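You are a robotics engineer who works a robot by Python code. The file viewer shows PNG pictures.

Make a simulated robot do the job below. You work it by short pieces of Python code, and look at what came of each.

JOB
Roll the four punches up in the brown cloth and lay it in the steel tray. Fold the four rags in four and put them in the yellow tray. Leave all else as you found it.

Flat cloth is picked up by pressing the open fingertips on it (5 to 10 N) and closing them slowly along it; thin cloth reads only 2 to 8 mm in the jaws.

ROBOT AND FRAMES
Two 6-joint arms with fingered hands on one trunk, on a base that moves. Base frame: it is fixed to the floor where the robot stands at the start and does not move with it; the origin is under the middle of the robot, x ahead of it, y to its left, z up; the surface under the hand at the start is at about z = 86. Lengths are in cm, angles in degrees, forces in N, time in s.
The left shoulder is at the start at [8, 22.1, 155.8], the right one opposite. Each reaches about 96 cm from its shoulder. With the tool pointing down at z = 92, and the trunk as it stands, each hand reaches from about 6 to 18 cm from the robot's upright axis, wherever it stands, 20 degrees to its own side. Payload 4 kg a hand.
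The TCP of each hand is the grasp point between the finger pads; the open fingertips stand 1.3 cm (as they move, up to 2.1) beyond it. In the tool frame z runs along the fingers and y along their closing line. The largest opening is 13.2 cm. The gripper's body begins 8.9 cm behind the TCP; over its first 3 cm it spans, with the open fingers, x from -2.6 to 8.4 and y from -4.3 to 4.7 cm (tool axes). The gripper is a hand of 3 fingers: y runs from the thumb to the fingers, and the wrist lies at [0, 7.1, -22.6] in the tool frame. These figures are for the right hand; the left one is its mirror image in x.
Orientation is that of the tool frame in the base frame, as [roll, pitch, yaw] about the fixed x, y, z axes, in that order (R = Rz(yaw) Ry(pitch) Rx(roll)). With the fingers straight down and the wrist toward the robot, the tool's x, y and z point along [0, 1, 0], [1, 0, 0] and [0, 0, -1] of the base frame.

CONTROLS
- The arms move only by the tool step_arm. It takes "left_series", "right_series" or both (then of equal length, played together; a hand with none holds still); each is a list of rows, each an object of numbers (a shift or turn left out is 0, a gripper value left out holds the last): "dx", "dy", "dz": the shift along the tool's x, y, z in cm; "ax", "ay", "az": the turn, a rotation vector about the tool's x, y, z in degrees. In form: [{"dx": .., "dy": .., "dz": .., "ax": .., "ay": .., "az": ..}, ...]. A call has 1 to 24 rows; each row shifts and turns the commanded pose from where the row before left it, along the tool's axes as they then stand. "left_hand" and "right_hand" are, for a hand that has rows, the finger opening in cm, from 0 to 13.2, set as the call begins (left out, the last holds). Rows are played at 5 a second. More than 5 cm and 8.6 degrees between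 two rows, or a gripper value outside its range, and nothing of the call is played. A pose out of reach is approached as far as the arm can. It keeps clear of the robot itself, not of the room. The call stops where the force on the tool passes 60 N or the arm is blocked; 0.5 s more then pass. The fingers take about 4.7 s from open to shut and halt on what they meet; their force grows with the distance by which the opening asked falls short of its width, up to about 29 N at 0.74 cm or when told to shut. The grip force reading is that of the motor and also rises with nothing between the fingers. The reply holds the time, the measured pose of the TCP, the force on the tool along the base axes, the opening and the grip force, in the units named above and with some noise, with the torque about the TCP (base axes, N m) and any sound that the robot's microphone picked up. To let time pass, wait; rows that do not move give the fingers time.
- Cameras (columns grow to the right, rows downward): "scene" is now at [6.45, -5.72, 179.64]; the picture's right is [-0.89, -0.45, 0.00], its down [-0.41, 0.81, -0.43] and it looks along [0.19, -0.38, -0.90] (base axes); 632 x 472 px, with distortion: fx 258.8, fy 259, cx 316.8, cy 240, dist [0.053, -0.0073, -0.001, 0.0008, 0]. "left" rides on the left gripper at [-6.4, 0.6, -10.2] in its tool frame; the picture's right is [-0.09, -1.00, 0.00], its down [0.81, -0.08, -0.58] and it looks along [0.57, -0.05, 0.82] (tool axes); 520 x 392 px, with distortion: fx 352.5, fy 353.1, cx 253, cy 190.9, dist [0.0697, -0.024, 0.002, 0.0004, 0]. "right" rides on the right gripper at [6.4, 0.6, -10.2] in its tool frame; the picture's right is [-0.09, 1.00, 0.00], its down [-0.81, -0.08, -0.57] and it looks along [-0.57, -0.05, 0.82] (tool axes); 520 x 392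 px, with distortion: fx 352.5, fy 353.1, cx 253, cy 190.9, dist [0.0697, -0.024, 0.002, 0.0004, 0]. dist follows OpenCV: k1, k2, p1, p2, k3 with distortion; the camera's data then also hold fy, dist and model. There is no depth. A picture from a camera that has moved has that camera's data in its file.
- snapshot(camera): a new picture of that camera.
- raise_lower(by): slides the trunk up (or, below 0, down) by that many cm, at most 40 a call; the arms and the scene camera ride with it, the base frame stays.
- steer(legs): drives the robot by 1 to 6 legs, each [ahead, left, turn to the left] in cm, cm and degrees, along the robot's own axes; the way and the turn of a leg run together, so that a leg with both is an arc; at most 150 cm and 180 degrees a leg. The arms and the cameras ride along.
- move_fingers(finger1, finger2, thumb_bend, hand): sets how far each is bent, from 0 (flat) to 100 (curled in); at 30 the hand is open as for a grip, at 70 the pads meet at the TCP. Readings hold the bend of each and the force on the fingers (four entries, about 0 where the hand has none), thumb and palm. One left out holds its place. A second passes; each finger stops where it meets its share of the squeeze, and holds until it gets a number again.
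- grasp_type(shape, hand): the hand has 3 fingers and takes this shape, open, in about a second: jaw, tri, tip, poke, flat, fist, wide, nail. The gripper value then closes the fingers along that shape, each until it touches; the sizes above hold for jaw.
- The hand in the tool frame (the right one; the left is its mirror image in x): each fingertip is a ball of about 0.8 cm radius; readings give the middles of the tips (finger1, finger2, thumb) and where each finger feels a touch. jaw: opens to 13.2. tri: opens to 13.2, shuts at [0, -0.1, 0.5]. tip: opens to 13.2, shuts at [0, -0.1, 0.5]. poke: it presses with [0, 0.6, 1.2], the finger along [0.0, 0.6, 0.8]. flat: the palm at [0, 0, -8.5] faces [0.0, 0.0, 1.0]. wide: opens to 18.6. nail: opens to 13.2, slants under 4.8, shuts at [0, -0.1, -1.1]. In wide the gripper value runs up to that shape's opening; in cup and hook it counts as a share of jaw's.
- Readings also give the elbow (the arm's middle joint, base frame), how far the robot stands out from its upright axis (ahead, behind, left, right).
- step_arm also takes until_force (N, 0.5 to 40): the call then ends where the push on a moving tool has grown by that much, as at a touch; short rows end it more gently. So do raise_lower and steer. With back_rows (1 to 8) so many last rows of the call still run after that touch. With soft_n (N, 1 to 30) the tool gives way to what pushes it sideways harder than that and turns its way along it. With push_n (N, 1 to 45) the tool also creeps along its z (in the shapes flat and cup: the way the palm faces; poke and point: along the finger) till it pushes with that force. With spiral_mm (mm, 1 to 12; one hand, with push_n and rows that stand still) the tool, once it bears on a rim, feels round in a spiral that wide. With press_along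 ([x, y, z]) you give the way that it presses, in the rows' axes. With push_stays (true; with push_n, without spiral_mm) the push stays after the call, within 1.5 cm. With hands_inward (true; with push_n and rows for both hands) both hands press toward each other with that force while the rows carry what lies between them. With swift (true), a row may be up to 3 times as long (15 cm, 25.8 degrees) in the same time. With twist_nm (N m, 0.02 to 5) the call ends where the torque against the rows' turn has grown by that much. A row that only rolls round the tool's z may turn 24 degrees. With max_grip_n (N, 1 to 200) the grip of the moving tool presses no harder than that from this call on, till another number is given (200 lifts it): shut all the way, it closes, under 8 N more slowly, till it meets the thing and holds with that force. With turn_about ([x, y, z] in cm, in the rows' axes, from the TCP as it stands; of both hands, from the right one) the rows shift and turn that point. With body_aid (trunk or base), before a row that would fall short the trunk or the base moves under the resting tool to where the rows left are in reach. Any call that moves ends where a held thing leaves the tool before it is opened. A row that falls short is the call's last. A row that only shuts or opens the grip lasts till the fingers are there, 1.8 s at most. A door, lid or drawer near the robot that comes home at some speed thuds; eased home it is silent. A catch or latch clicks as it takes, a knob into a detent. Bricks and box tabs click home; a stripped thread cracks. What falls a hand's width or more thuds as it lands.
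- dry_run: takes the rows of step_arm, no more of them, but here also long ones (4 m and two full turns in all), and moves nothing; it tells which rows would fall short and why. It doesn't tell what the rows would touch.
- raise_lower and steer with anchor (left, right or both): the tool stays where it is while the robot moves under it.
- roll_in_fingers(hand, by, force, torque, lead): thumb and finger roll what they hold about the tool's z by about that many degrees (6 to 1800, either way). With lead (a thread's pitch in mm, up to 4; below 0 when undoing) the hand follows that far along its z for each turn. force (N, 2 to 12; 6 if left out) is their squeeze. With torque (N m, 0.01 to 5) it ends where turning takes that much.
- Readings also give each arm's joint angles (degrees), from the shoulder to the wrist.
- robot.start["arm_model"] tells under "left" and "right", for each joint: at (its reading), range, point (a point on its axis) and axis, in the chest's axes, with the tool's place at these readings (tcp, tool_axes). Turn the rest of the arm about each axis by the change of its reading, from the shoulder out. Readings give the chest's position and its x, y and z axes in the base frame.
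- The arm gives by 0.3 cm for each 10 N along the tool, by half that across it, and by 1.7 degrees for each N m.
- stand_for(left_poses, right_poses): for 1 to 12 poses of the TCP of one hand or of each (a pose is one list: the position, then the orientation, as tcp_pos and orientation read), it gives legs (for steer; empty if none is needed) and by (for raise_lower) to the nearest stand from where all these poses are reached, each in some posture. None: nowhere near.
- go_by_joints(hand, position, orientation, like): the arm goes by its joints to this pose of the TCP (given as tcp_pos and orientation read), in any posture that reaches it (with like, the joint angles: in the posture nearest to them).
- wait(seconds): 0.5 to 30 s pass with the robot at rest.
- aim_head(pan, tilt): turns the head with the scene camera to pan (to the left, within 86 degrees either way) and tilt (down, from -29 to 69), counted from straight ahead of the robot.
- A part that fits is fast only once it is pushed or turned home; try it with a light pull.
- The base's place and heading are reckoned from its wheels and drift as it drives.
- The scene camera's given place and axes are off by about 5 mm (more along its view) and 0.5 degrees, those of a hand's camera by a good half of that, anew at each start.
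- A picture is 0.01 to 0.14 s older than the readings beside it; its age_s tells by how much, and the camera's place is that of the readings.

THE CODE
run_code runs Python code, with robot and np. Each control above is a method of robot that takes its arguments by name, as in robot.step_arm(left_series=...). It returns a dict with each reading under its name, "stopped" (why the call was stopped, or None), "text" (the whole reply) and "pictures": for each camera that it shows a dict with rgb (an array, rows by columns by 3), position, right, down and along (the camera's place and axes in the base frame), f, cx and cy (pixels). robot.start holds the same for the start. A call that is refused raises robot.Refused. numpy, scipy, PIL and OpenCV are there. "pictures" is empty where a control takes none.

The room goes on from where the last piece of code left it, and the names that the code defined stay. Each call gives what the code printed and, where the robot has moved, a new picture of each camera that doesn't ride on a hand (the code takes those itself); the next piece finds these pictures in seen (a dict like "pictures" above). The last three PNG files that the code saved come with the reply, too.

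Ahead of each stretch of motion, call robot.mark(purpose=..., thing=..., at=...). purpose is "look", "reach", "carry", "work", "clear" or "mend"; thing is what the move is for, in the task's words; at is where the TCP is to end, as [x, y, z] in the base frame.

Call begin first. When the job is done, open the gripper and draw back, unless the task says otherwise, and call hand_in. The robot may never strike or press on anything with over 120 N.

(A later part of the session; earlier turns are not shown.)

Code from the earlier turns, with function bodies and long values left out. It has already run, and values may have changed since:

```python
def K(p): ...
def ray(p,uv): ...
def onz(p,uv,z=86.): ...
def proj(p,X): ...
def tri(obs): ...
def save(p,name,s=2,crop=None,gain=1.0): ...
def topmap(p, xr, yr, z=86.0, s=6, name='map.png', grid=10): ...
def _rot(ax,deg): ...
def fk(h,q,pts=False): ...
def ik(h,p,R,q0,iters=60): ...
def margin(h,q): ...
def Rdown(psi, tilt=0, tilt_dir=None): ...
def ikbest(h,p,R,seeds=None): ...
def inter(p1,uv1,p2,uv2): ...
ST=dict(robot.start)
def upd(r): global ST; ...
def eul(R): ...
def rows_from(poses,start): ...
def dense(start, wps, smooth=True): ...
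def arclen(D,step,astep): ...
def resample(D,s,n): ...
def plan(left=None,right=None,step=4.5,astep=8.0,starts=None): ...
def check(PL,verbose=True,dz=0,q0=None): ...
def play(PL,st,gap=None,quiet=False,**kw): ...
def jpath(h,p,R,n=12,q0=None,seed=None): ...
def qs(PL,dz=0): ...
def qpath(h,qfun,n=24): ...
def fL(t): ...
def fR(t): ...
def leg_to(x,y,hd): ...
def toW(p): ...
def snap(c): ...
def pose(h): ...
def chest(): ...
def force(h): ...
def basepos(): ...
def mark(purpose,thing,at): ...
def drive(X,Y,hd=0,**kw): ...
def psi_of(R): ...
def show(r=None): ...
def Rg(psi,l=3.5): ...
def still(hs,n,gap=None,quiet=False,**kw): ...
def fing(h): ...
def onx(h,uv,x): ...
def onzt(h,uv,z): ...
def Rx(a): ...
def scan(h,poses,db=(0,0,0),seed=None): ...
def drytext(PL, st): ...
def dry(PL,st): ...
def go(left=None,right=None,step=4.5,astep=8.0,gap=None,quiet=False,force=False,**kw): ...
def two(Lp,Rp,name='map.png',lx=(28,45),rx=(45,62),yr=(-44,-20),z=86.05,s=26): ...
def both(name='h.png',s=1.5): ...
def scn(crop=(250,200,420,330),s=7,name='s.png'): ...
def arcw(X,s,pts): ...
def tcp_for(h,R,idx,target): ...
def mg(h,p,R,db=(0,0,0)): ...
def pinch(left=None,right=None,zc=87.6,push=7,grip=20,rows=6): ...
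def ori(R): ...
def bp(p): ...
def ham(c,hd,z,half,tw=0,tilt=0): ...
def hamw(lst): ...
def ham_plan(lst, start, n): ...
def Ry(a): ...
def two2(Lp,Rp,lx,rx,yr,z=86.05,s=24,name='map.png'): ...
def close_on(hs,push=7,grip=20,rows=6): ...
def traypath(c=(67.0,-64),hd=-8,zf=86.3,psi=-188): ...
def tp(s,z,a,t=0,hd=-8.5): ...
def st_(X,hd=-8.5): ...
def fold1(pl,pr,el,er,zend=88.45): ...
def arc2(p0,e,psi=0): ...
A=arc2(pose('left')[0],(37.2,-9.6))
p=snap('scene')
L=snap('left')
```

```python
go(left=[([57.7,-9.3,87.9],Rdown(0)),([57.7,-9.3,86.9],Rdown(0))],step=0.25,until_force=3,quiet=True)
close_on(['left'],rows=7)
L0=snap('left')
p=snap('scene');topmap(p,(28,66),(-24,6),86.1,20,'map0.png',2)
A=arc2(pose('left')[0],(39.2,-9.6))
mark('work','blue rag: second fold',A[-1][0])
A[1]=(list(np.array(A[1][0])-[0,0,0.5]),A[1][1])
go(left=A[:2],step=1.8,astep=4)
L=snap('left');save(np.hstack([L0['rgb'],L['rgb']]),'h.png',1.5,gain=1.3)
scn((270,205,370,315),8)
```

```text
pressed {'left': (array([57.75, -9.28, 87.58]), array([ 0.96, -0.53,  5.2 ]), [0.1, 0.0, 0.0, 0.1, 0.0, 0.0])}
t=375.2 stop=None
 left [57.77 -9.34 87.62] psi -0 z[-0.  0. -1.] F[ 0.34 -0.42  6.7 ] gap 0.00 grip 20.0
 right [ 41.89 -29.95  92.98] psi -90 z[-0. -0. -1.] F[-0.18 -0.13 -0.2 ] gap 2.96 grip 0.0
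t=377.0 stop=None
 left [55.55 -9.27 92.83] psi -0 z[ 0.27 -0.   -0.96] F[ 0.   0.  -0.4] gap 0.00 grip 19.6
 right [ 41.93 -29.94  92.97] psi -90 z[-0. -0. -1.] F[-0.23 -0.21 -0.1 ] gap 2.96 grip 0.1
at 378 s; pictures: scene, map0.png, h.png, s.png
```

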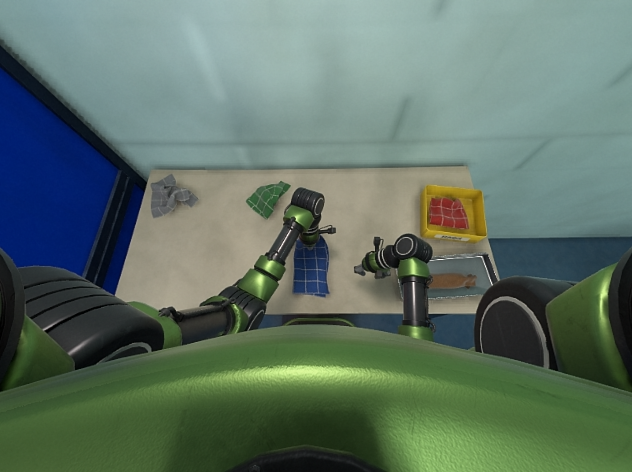

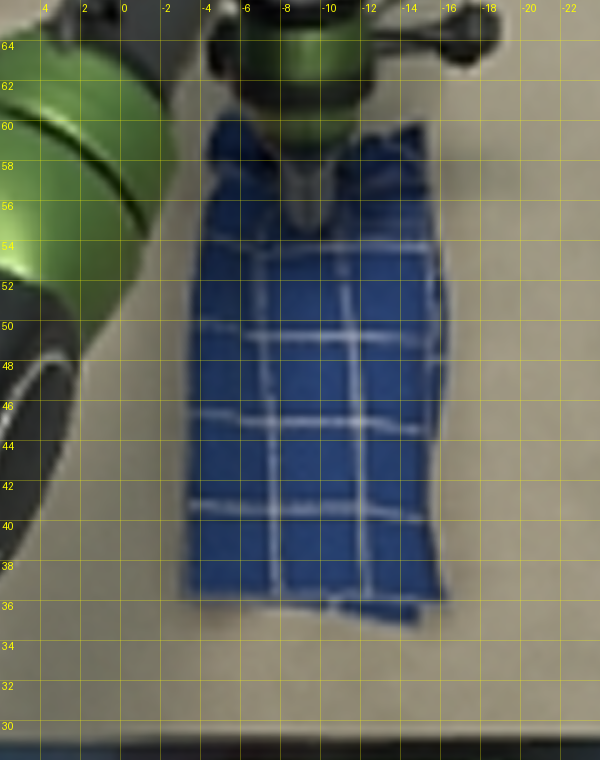

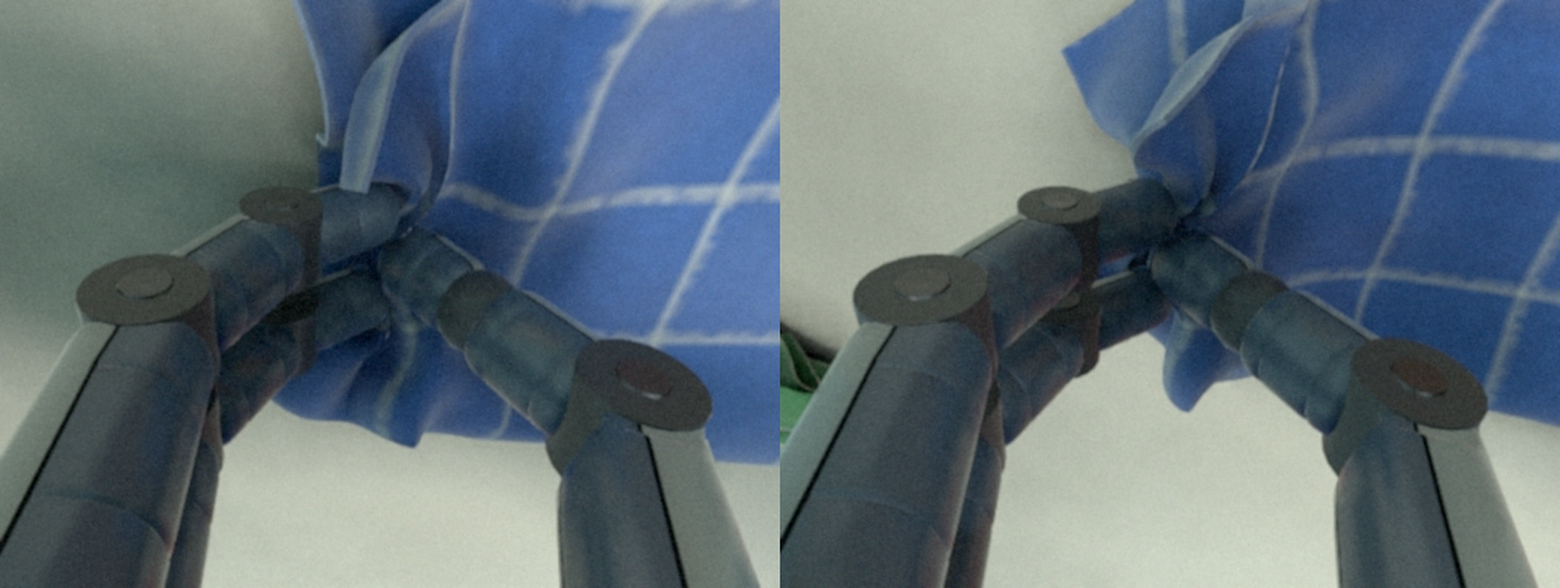

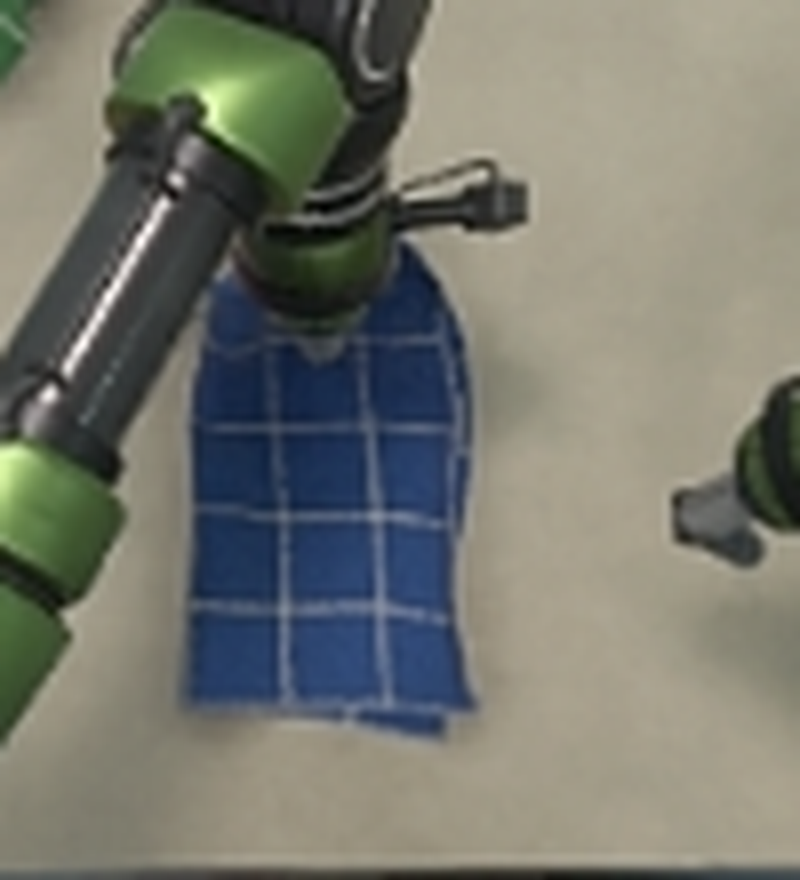

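```python
A=[([52.6,-9.3,94.4],Ry(22)@Rdown(0)),([49,-9.3,94.8],Ry(28)@Rdown(0)),([45.3,-9.3,93.8],Ry(32)@Rdown(0)),([42.4,-9.3,91.7],Ry(35)@Rdown(0)),([41.3,-9.3,90.1],Ry(35)@Rdown(0)),([41.1,-9.3,88.9],Ry(35)@Rdown(0))]
mark('work','blue rag: second fold',A[-1][0])
go(left=A,step=1.6,astep=4)
L=snap('left');save(L,'h.png',2,gain=1.3)
topmap(L,(32,54),(-19,1),86.5,40,'map.png',1)
scn((270,225,370,315),8)
```

```text
t=380.4 stop=None
 left [41.06 -9.32 88.91] psi -0 z[ 0.57  0.   -0.82] F[ 0.18  1.16 -0.6 ] gap 0.00 grip 20.0
 right [ 41.88 -29.91  92.99] psi -90 z[-0. -0. -1.] F[-0.01 -0.22 -0.3 ] gap 2.96 grip 0.0
at 381 s; pictures: scene, h.png, map.png, s.png
```

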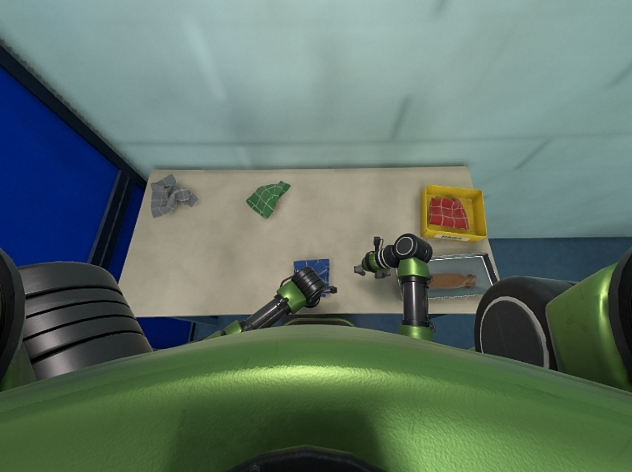

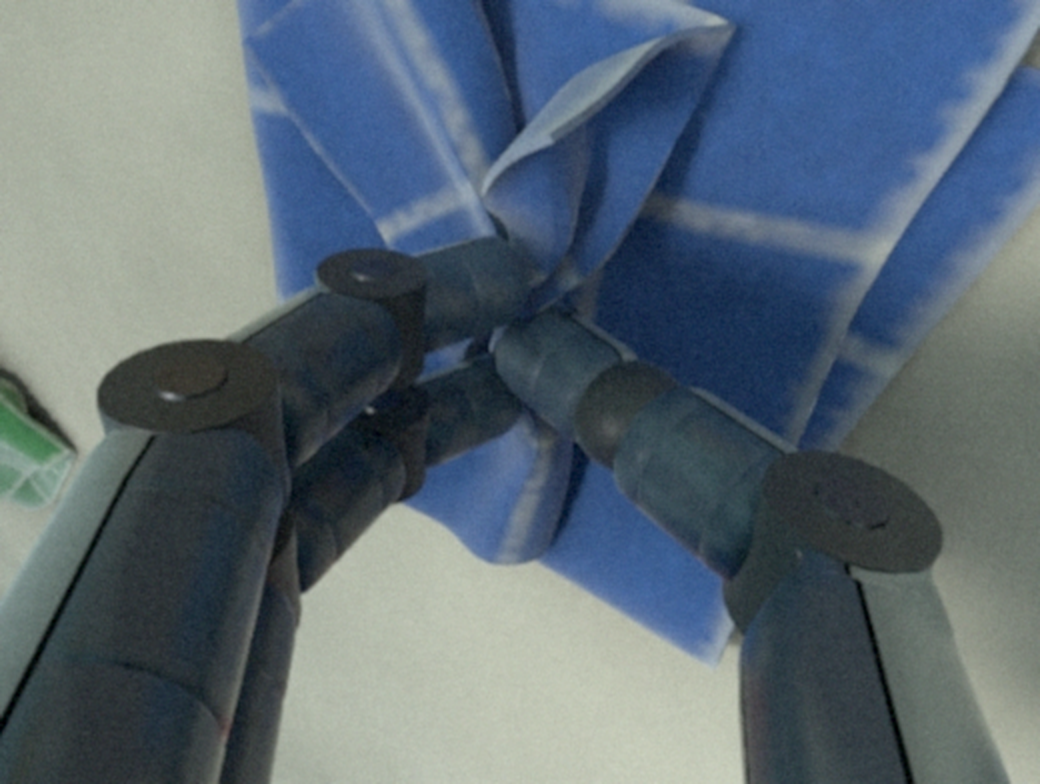

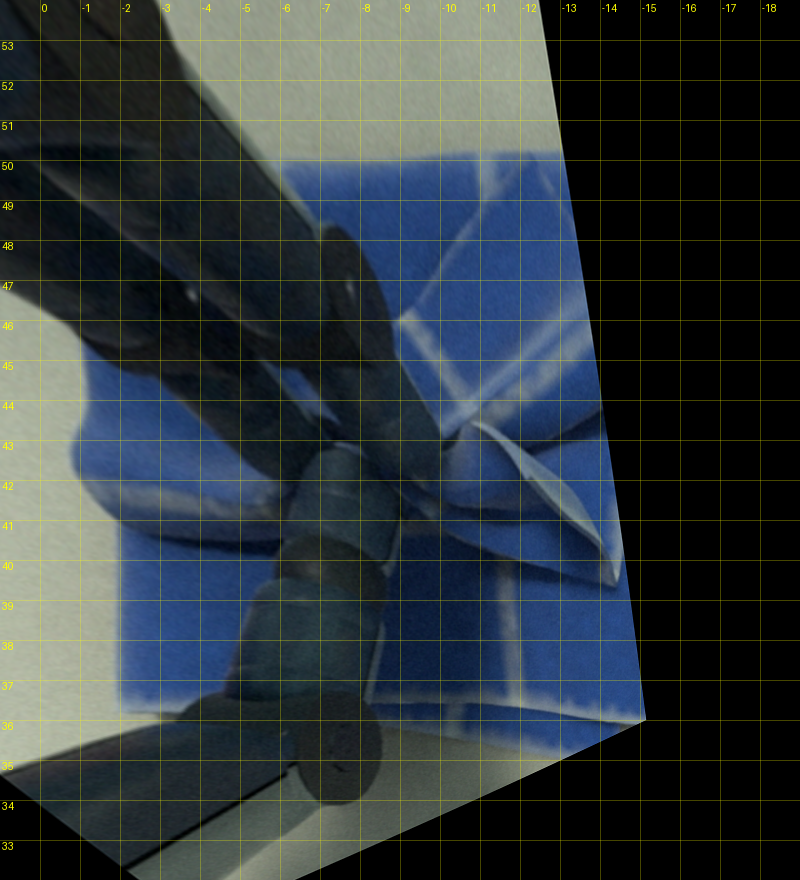

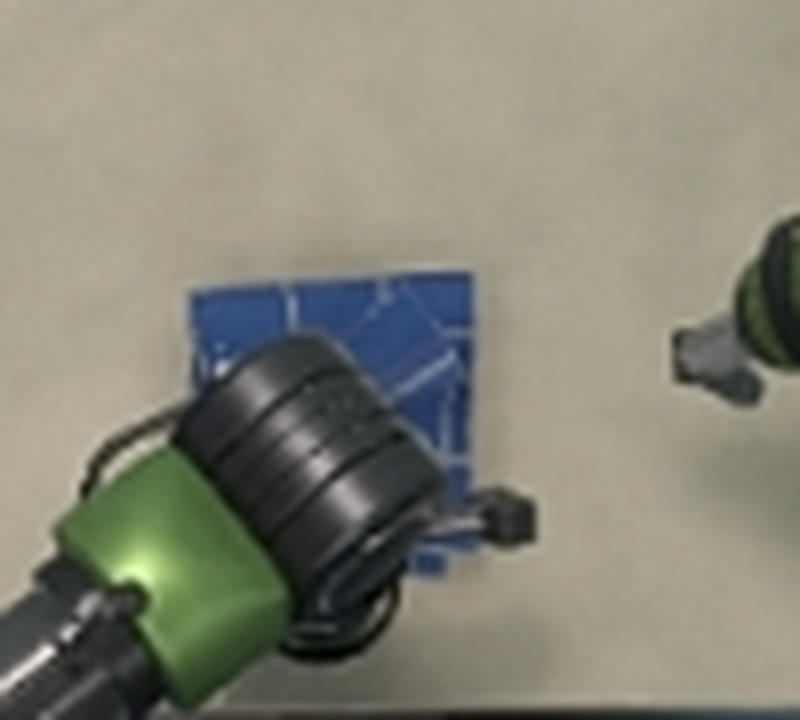

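```python
mark('work','blue rag: let go of the hem',[41.2,-9.3,89.6])
go(left=[([41.2,-9.3,89.3],Ry(26)@Rdown(0)),([41.4,-9.3,89.7],Ry(12)@Rdown(0))],gap={'left':6.0},max_grip_n=15,step=1.0,astep=2.5)
L=snap('left');save(L,'h.png',2,gain=1.3)
topmap(L,(32,54),(-19,1),86.5,40,'map.png',1)
scn((270,225,370,315),8)
```

```text
t=384.0 stop=None
 left [41.47 -9.31 89.73] psi 0 z[ 0.21 -0.01 -0.98] F[ 0.58  0.02 -0.1 ] gap 6.03 grip 0.1
 right [ 41.91 -29.93  92.97] psi -90 z[-0. -0. -1.] F[ 0.   0.  -0.5] gap 2.96 grip 0.2
at 384 s; pictures: scene, h.png, map.png, s.png
```

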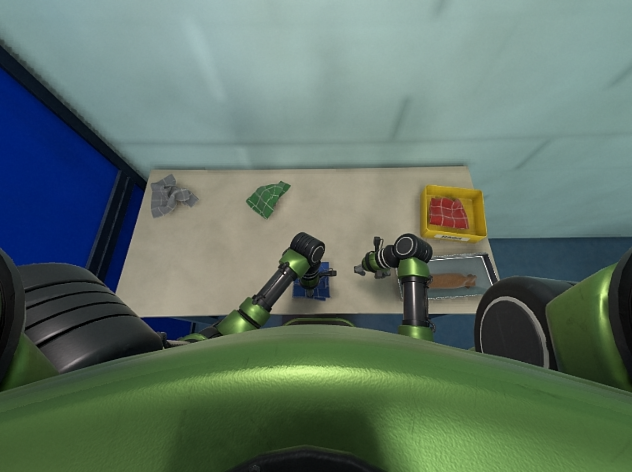

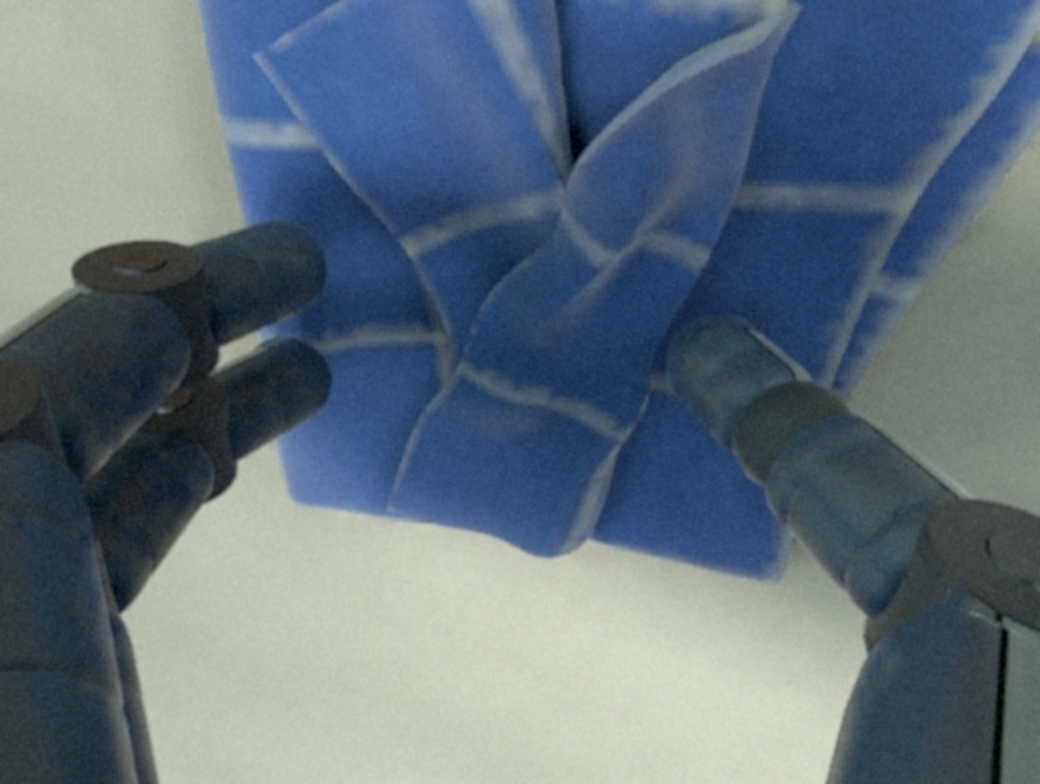

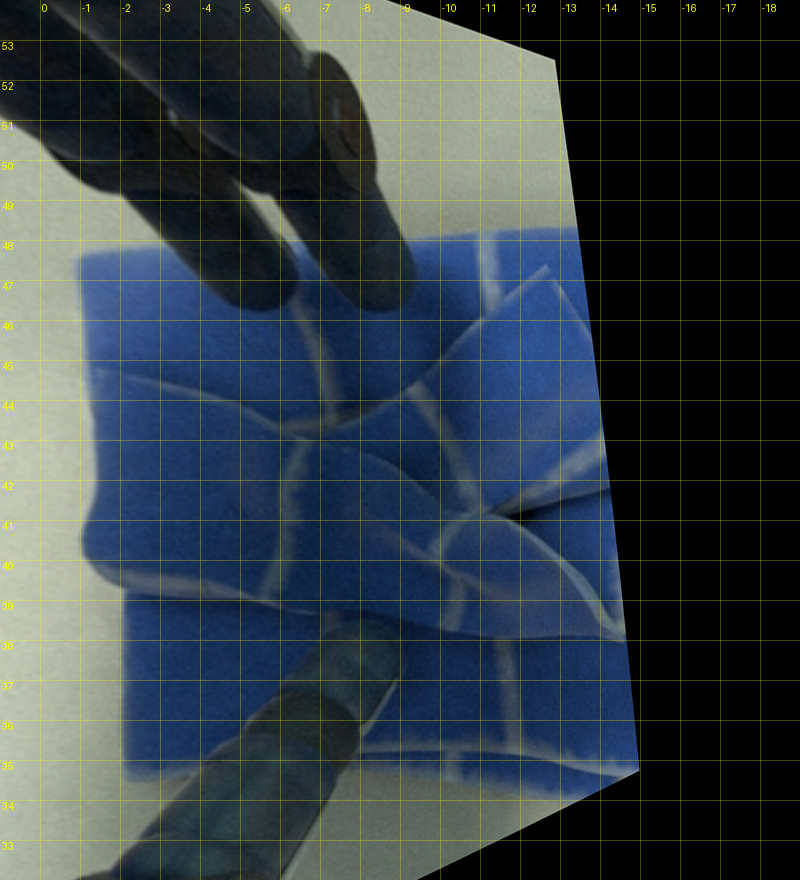

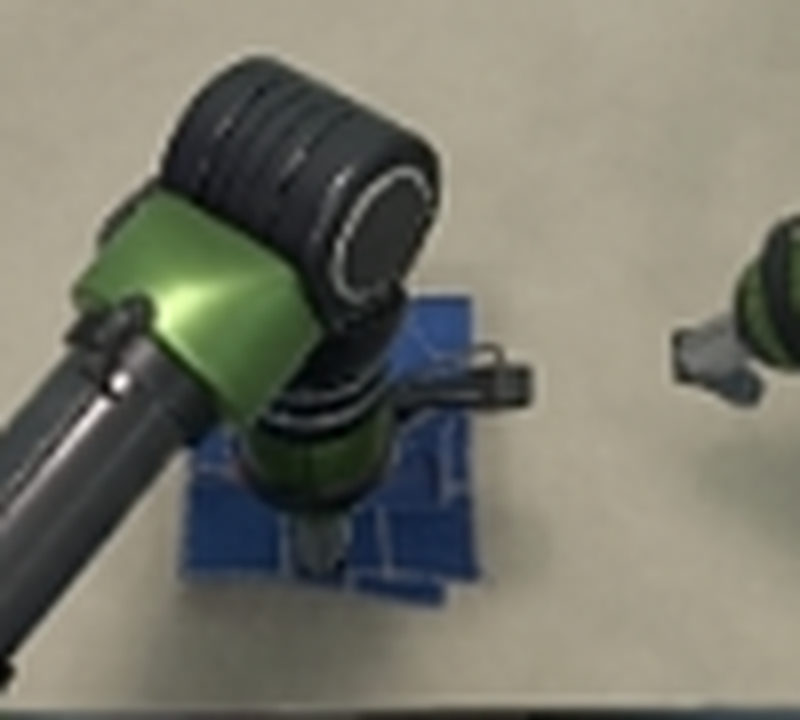

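```python
L1=L; print(ST['left_fingertips'])
print(scan('left',[([42,-10.6,90],Ry(3)@Rdown(0)),([42,-10.6,88.6],Ry(0)@Rdown(0)),([36,-10.6,88.6],Ry(0)@Rdown(0)),([29,-10.6,88.6],Ry(0)@Rdown(0))],seed=ST['left_joint angles']))
mark('mend','blue rag: turn the hem forward',[42,-10.8,89.6])
go(left=[([42.2,-10.9,89.9],Ry(4)@Rdown(0))],gap={'left':9.0},step=0.5,astep=2)
print(ST['left_fingertips'])
L2=snap('left');save(np.hstack([L1['rgb'],L2['rgb']]),'h.png',2,gain=1.4)
print(L1['position'],L2['position'])
```

```text
[[-1.29, 3.77, 0.55], [1.15, 3.77, 0.54], [0.02, -3.88, 0.39]]
['[-35, -2, 89, 23, -115, 40] m0 e1.5 elb[ 20.   9. 118.]', '[-33, 0, 84, 24, -115, 38] m0 e1.4 elb[ 21.   8. 118.]', '[-39, -7, 92, 27, -115, 44] m0 e0.0 elb[ 17.  11. 118.]', '[-49, -15, 98, 31, -110, 53] m5 e0.0 elb[ 14.  15. 119.]']
t=385.5 stop=None
 left [ 42.07 -10.67  89.73] psi -0 z[ 0.09  0.01 -1.  ] F[-0.05 -0.09 -0.1 ] gap 8.87 grip 0.1
 right [ 41.9  -29.93  92.98] psi -90 z[-0. -0. -1.] F[-0.05 -0.09 -0.2 ] gap 2.96 grip 0.0
[[-1.23, 5.31, 0.49], [1.18, 5.22, 0.5], [0.06, -5.43, 0.46]]
[ 39.85 -15.72  99.82] [ 41.72 -17.19  99.85]
at 386 s; pictures: scene
```

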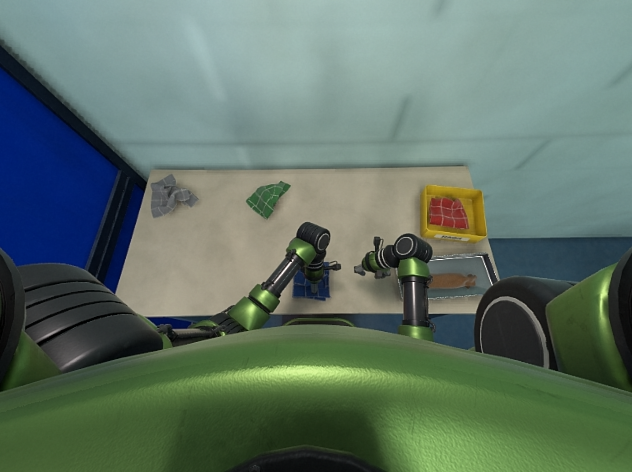

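```python
save(L1,'a.png',2,gain=1.4);save(L2,'b.png',2,gain=1.4)
```

```text
at 386 s; pictures: a.png, b.png
```

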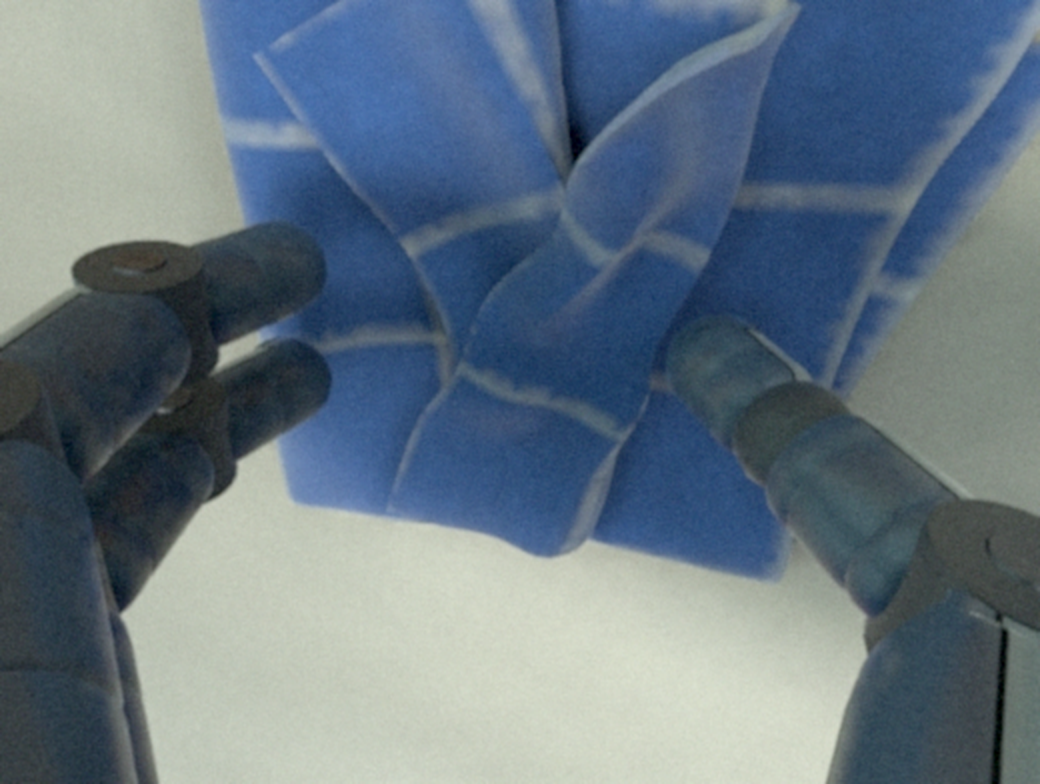

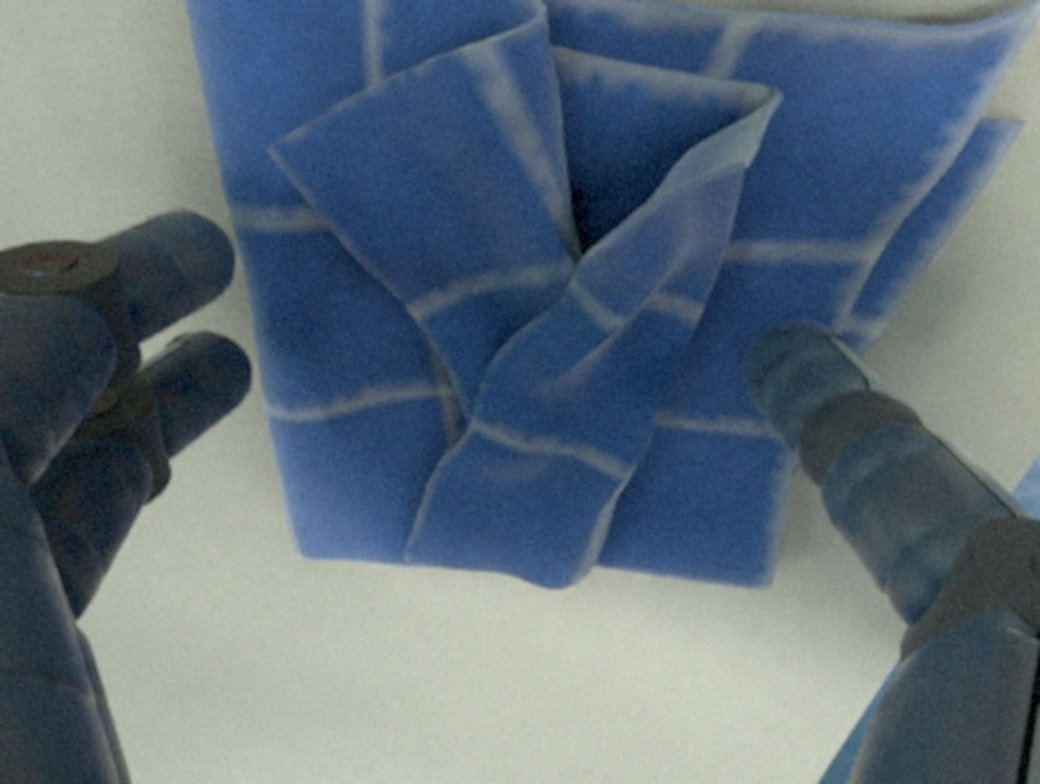

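```python
M={'tip':((255,55),(268,150)),'edge-line outer':((404,247),(412,312)),'inner edge line':((462,369),(474,424)),'left corner':((390,512),(407,559)),'inner corner':((798,8),(780,95)),'fold left':((292,497),(302,553)),'near left':((778,578),(770,585)),'fold line':((226,130),(230,213)),'crest line':((624,435),(630,470)),'line x':((562,215),(572,287)),'low line':((893,200),(870,248))}
for k,(a,b) in M.items():
    print(k,tri([(L1,np.array(a)/2),(L2,np.array(b)/2)]))
```

```text
tip (array([ 46.55, -12.97,  87.9 ]), [0.006612181736366216, 0.006612181736369344])
edge-line outer (array([44.19, -9.61, 87.03]), [0.02344633303337232, 0.02344633303337933])
inner edge line (array([42.62, -7.49, 87.85]), [0.014844858380820884, 0.014844858380799632])
left corner (array([43.91, -3.63, 88.54]), [0.043829125123333874, 0.04382912512332428])
inner corner (array([ 38.  , -14.57,  86.77]), [0.00951817137374618, 0.00951817137375465])
fold left (array([46.66, -2.82, 88.05]), [0.013815547174615018, 0.013815547174623726])
near left (array([34.9 , -3.34, 87.51]), [0.03312079788731193, 0.03312079788732017])
fold line (array([ 47.74, -11.37,  87.14]), [0.010174783838109006, 0.010174783838095329])
crest line (array([39.02, -6.53, 87.61]), [0.0475436141004134, 0.04754361410041132])
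line x (array([ 41.  , -11.23,  88.11]), [0.006223371904163552, 0.006223371904160771])
low line (array([ 35.44, -11.92,  86.5 ]), [0.0823206685105186, 0.08232066851052085])
at 386 s; pictures: none, as the robot has not moved
```

```python
R5=Ry(5.5)@Rdown(0)
go(left=[([42.3,-11.6,88.9],R5)],step=1.0,quiet=True)
go(left=[([42.3,-11.6,87.6],R5)],step=0.2,until_force=3,quiet=True)
still(['left'],2,push_n=5)
print(fing('left'))
L=snap('left');save(L,'a.png',2,gain=1.4)
```

```text
t=389.1 stop=None
 left [ 42.35 -11.65  87.97] psi 0 z[ 0.09 -0.01 -1.  ] F[-0.38 -0.48  3.9 ] gap 9.13 grip 0.0
 right [ 41.9  -29.93  92.97] psi -90 z[-0. -0. -1.] F[ 0.05  0.09 -0.3 ] gap 2.96 grip 0.2
left forces [0.0, 0.0, 0.0, 0.0, 0.0, 0.1] tips [[-1.23, 5.31, 0.49], [1.18, 5.22, 0.5], [-0.07, -5.44, 0.54]] bend [43.0, 43.0, 42.0] touch [None, [0.99, 0.12, 1.17], None]
None
at 389 s; pictures: scene, a.png
```

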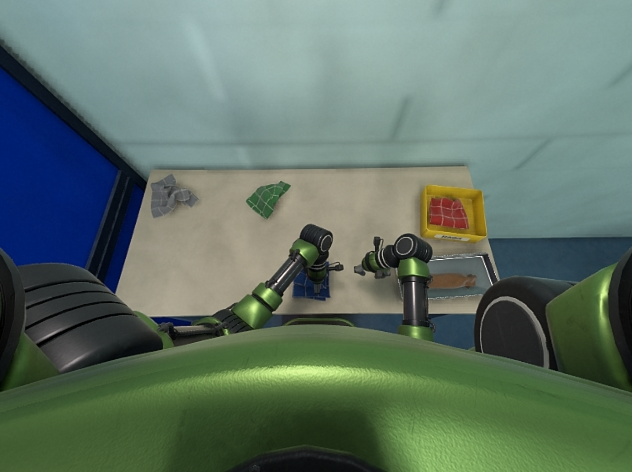

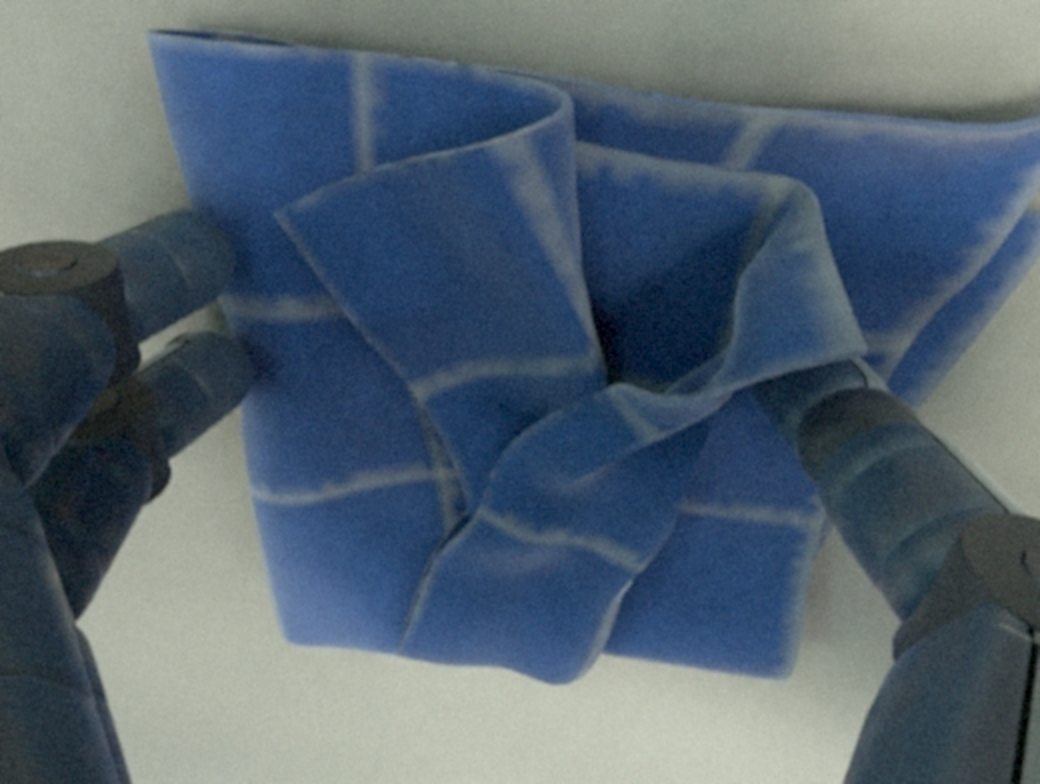

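```python
def rowsW(h,d,n):
    Rm=pose(h)[1];v=Rm.T@np.array(d,float)/n
    return [dict(dx=float(v[0]),dy=float(v[1]),dz=float(v[2])) for i in range(n)]
r=upd(robot.step_arm(left_series=rowsW('left',[0,0,-0.2],8),left_hand=4.6,max_grip_n=10));show()
L=snap('left');save(L,'a.png',2,gain=1.4)
```

```text
t=392.1 stop=None
 left [ 42.35 -11.67  87.76] psi 0 z[ 0.1 -0.  -1. ] F[-0.71  1.19  4.1 ] gap 3.42 grip 0.4
 right [ 41.9  -29.93  92.98] psi -90 z[-0. -0. -1.] F[-0.17  0.1  -0.1 ] gap 2.96 grip 0.0
at 392 s; pictures: scene, a.png
```

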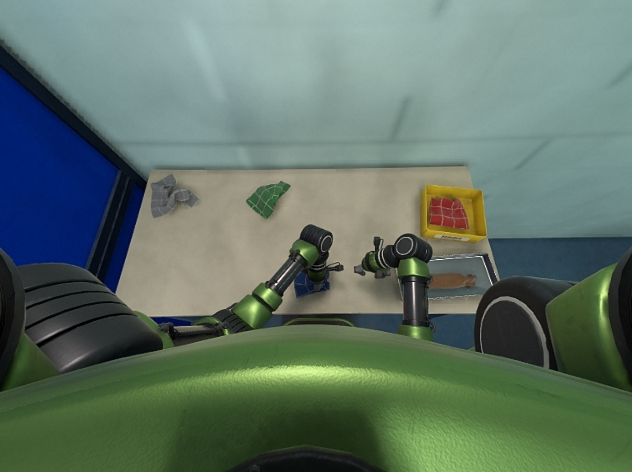

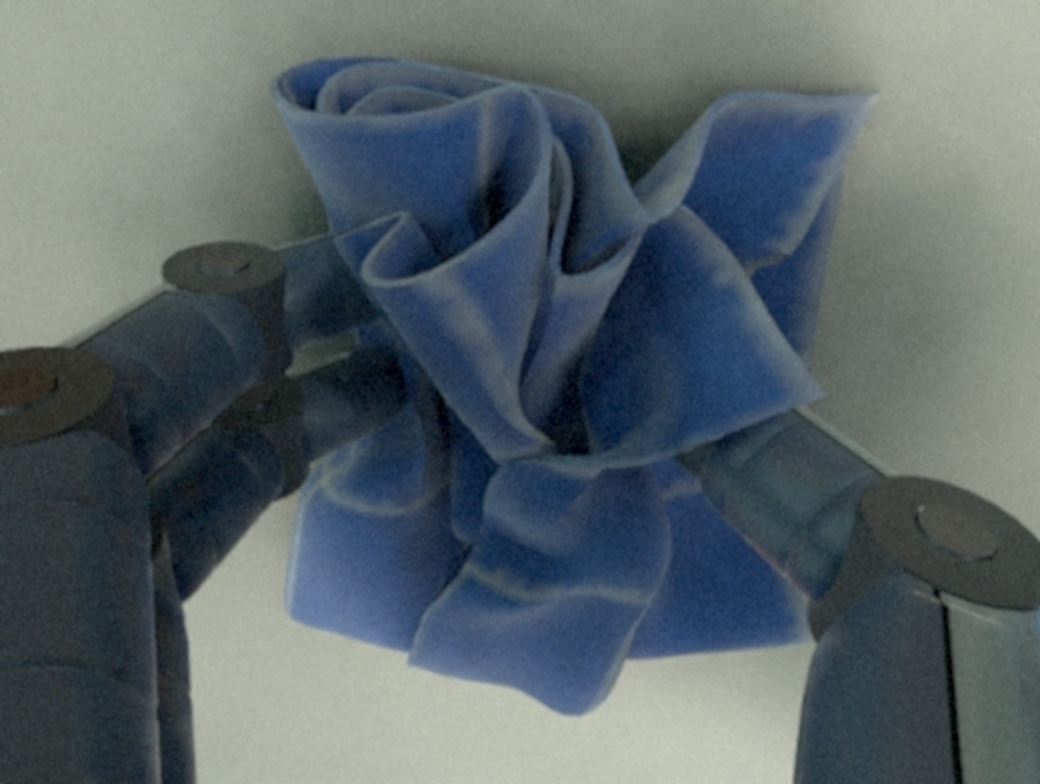

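```python
mark('mend','blue rag: draw the bunch out again',[42.3,-11.6,88])
r=upd(robot.step_arm(left_series=rowsW('left',[0,0,0.22],10),left_hand=9.0,max_grip_n=10));show()
L=snap('left');save(L,'a.png',2,gain=1.4)
```

```text
t=395.4 stop=None
 left [ 42.3  -11.64  87.92] psi 0 z[ 0.09 -0.   -1.  ] F[-0.04  0.14  2.3 ] gap 8.90 grip 0.0
 right [ 41.91 -29.94  92.98] psi -90 z[-0. -0. -1.] F[ 0.26 -0.15 -0.3 ] gap 2.96 grip 0.1
at 395 s; pictures: scene, a.png
```

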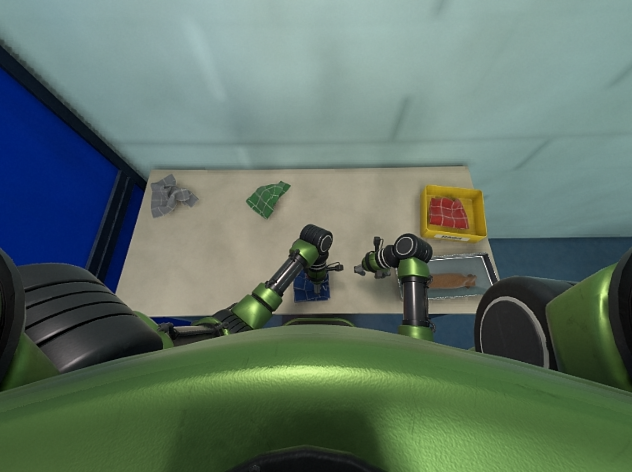

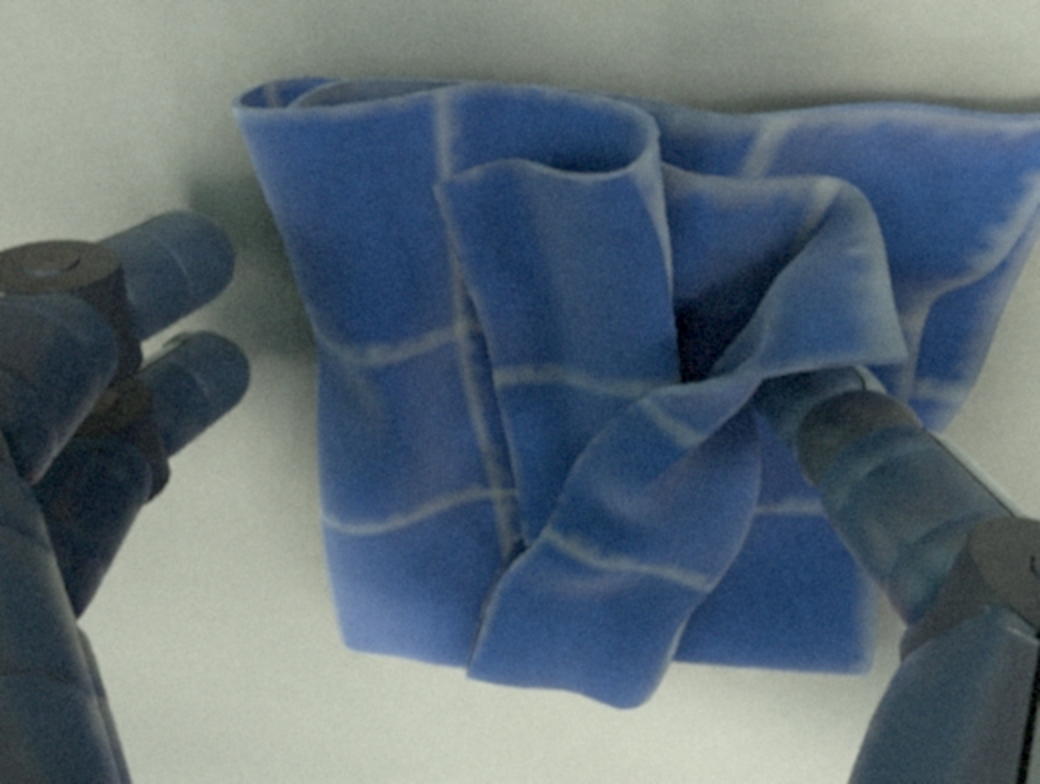

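```python
topmap(L,(30,52),(-19,1),87,40,'map.png',1)
ims=[snap('scene') for i in range(6)];p=ims[0];p['rgb']=np.mean([i['rgb'] for i in ims],0).astype(np.uint8)
topmap(p,(60,90),(-6,24),86.5,30,'map0.png',2)
for ps,a in ((0,6),(-10,4),(-20,0)):
    print(ps,a,scan('right',[([45.5,-9,90],Ry(a+4)@Rdown(ps)),([45.5,-9,87.8],Ry(a)@Rdown(ps)),([44,-12,94],Ry(a+12)@Rdown(ps-10)),([45,-20,101],Ry(25)@Rdown(-50))]))
```

```text
0 6 ['[-39, 3, 85, 20, -111, 42] m4 e0.0 elb[ 22. -30. 119.]', '[-38, 6, 77, 21, -110, 40] m5 e0.0 elb[ 24. -29. 119.]', '[-39, -8, 103, 19, -108, 51] m7 e0.0 elb[ 17. -35. 118.]', '[-21, -22, 125, 29, -93, 69] m22 e0.0 elb[  8. -38. 120.]']
-10 4 ['[-37, 3, 85, 25, -108, 50] m7 e0.0 elb[ 22. -31. 119.]', '[-36, 6, 77, 27, -107, 48] m8 e0.0 elb[ 24. -30. 119.]', '[-36, -8, 103, 24, -104, 59] m11 e0.0 elb[ 16. -35. 118.]', '[-21, -22, 125, 29, -93, 69] m22 e0.0 elb[  8. -38. 120.]']
-20 0 ['[-35, 3, 83, 31, -106, 58] m9 e0.0 elb[ 23. -31. 119.]', '[-33, 6, 75, 32, -106, 55] m9 e0.0 elb[ 24. -30. 119.]', '[-34, -8, 102, 30, -103, 66] m12 e0.0 elb[ 17. -35. 118.]', '[-21, -22, 125, 29, -93, 69] m22 e0.0 elb[  8. -38. 120.]']
at 395 s; pictures: map.png, map0.png
```

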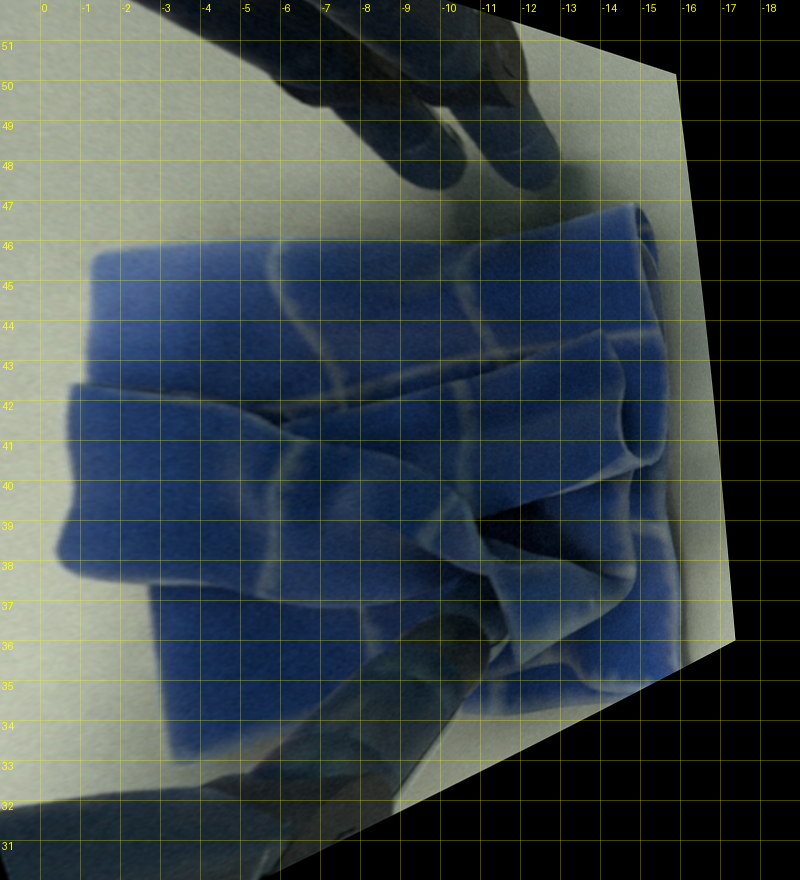

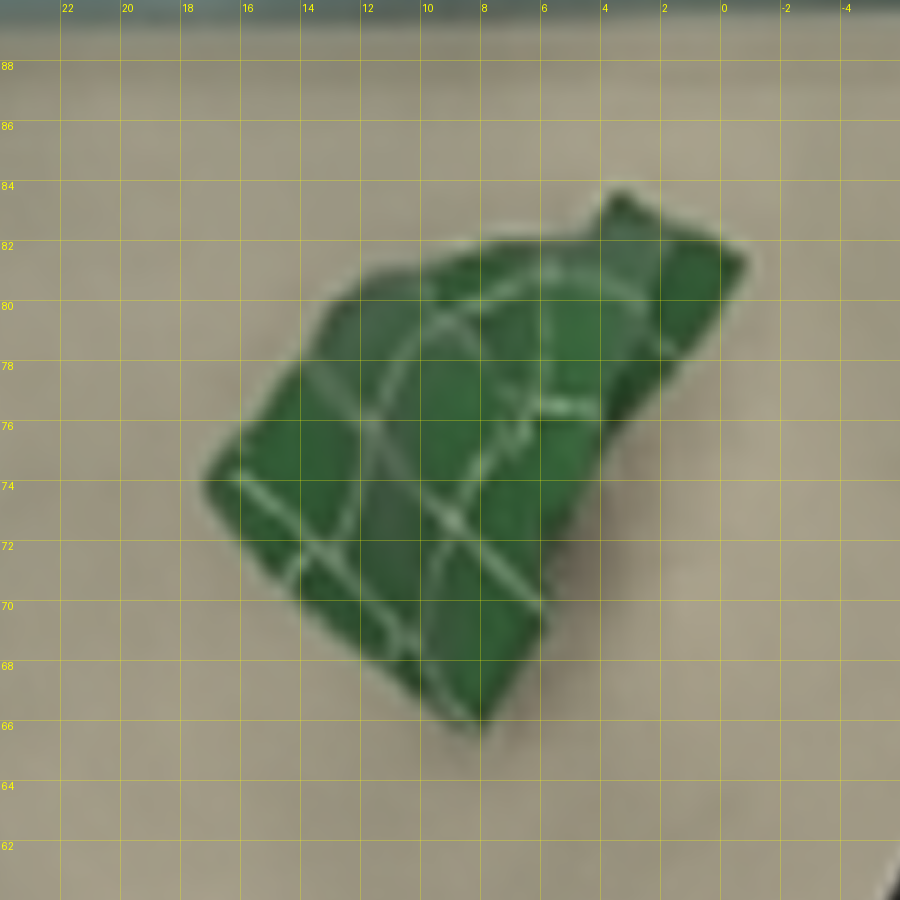

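```python
mark('reach','folded blue rag: its spine',[45.4,-9.2,91])
Lw=[([41.9,-11.6,89.6],Ry(9)@Rdown(0)),([40.5,-10.5,92.5],Ry(16)@Rdown(2)),([47,3,96],Ry(22)@Rdown(25)),([58,16,98],Ry(24)@Rdown(55))]
Rw=[([42.5,-28.5,93.2],Ry(2)@Rdown(-80)),([43.5,-22,93.5],Ry(8)@Rdown(-45)),([45.4,-9.2,91.0],Ry(9)@Rdown(0))]
PL,st=plan(Lw,Rw,3.5,7);check(PL)
print([(np.round(a[0]),np.round(b[0])) for a,b in zip(PL['left'],PL['right'])][::2])
go(left=Lw,right=Rw,step=3.5,astep=7,gap={'left':3.0,'right':2.2})
Lp,Rp=both('h.png')
topmap(Rp,(30,52),(-19,1),87,40,'map.png',1)
p=snap('scene');topmap(p,(28,52),(-22,4),86.8,30,'map0.png',2)
```

```text
left rows 13 min margin 4 err 0.00 maxjump 9 end q [  19.   -2.    0.  102.   31. -109.   38.]
right rows 13 min margin 2 err 0.00 maxjump 4 end q [ -39.    3.    0.   86.   20. -113.   42.]
[(array([ 41., -11.,  90.]), array([ 42., -29.,  93.])), (array([42., -8., 93.]), array([ 43., -27.,  93.])), (array([44., -2., 95.]), array([ 43., -24.,  93.])), (array([47.,  3., 96.]), array([ 44., -21.,  93.])), (array([51.,  7., 97.]), array([ 44., -17.,  93.])), (array([54., 12., 97.]), array([ 45., -13.,  92.])), (array([58., 16., 98.]), array([45., -9., 91.]))]
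t=399.6 stop=None
 left [58.15 15.89 98.06] psi 57 z[ 0.41  0.   -0.91] F[ 2.32 -1.17 -3.7 ] gap 3.13 grip 0.1
 right [45.5  -9.16 91.02] psi -0 z[ 0.15 -0.   -0.99] F[-1.34  2.12  0.5 ] gap 2.23 grip 0.1
at 400 s; pictures: scene, h.png, map.png, map0.png
```

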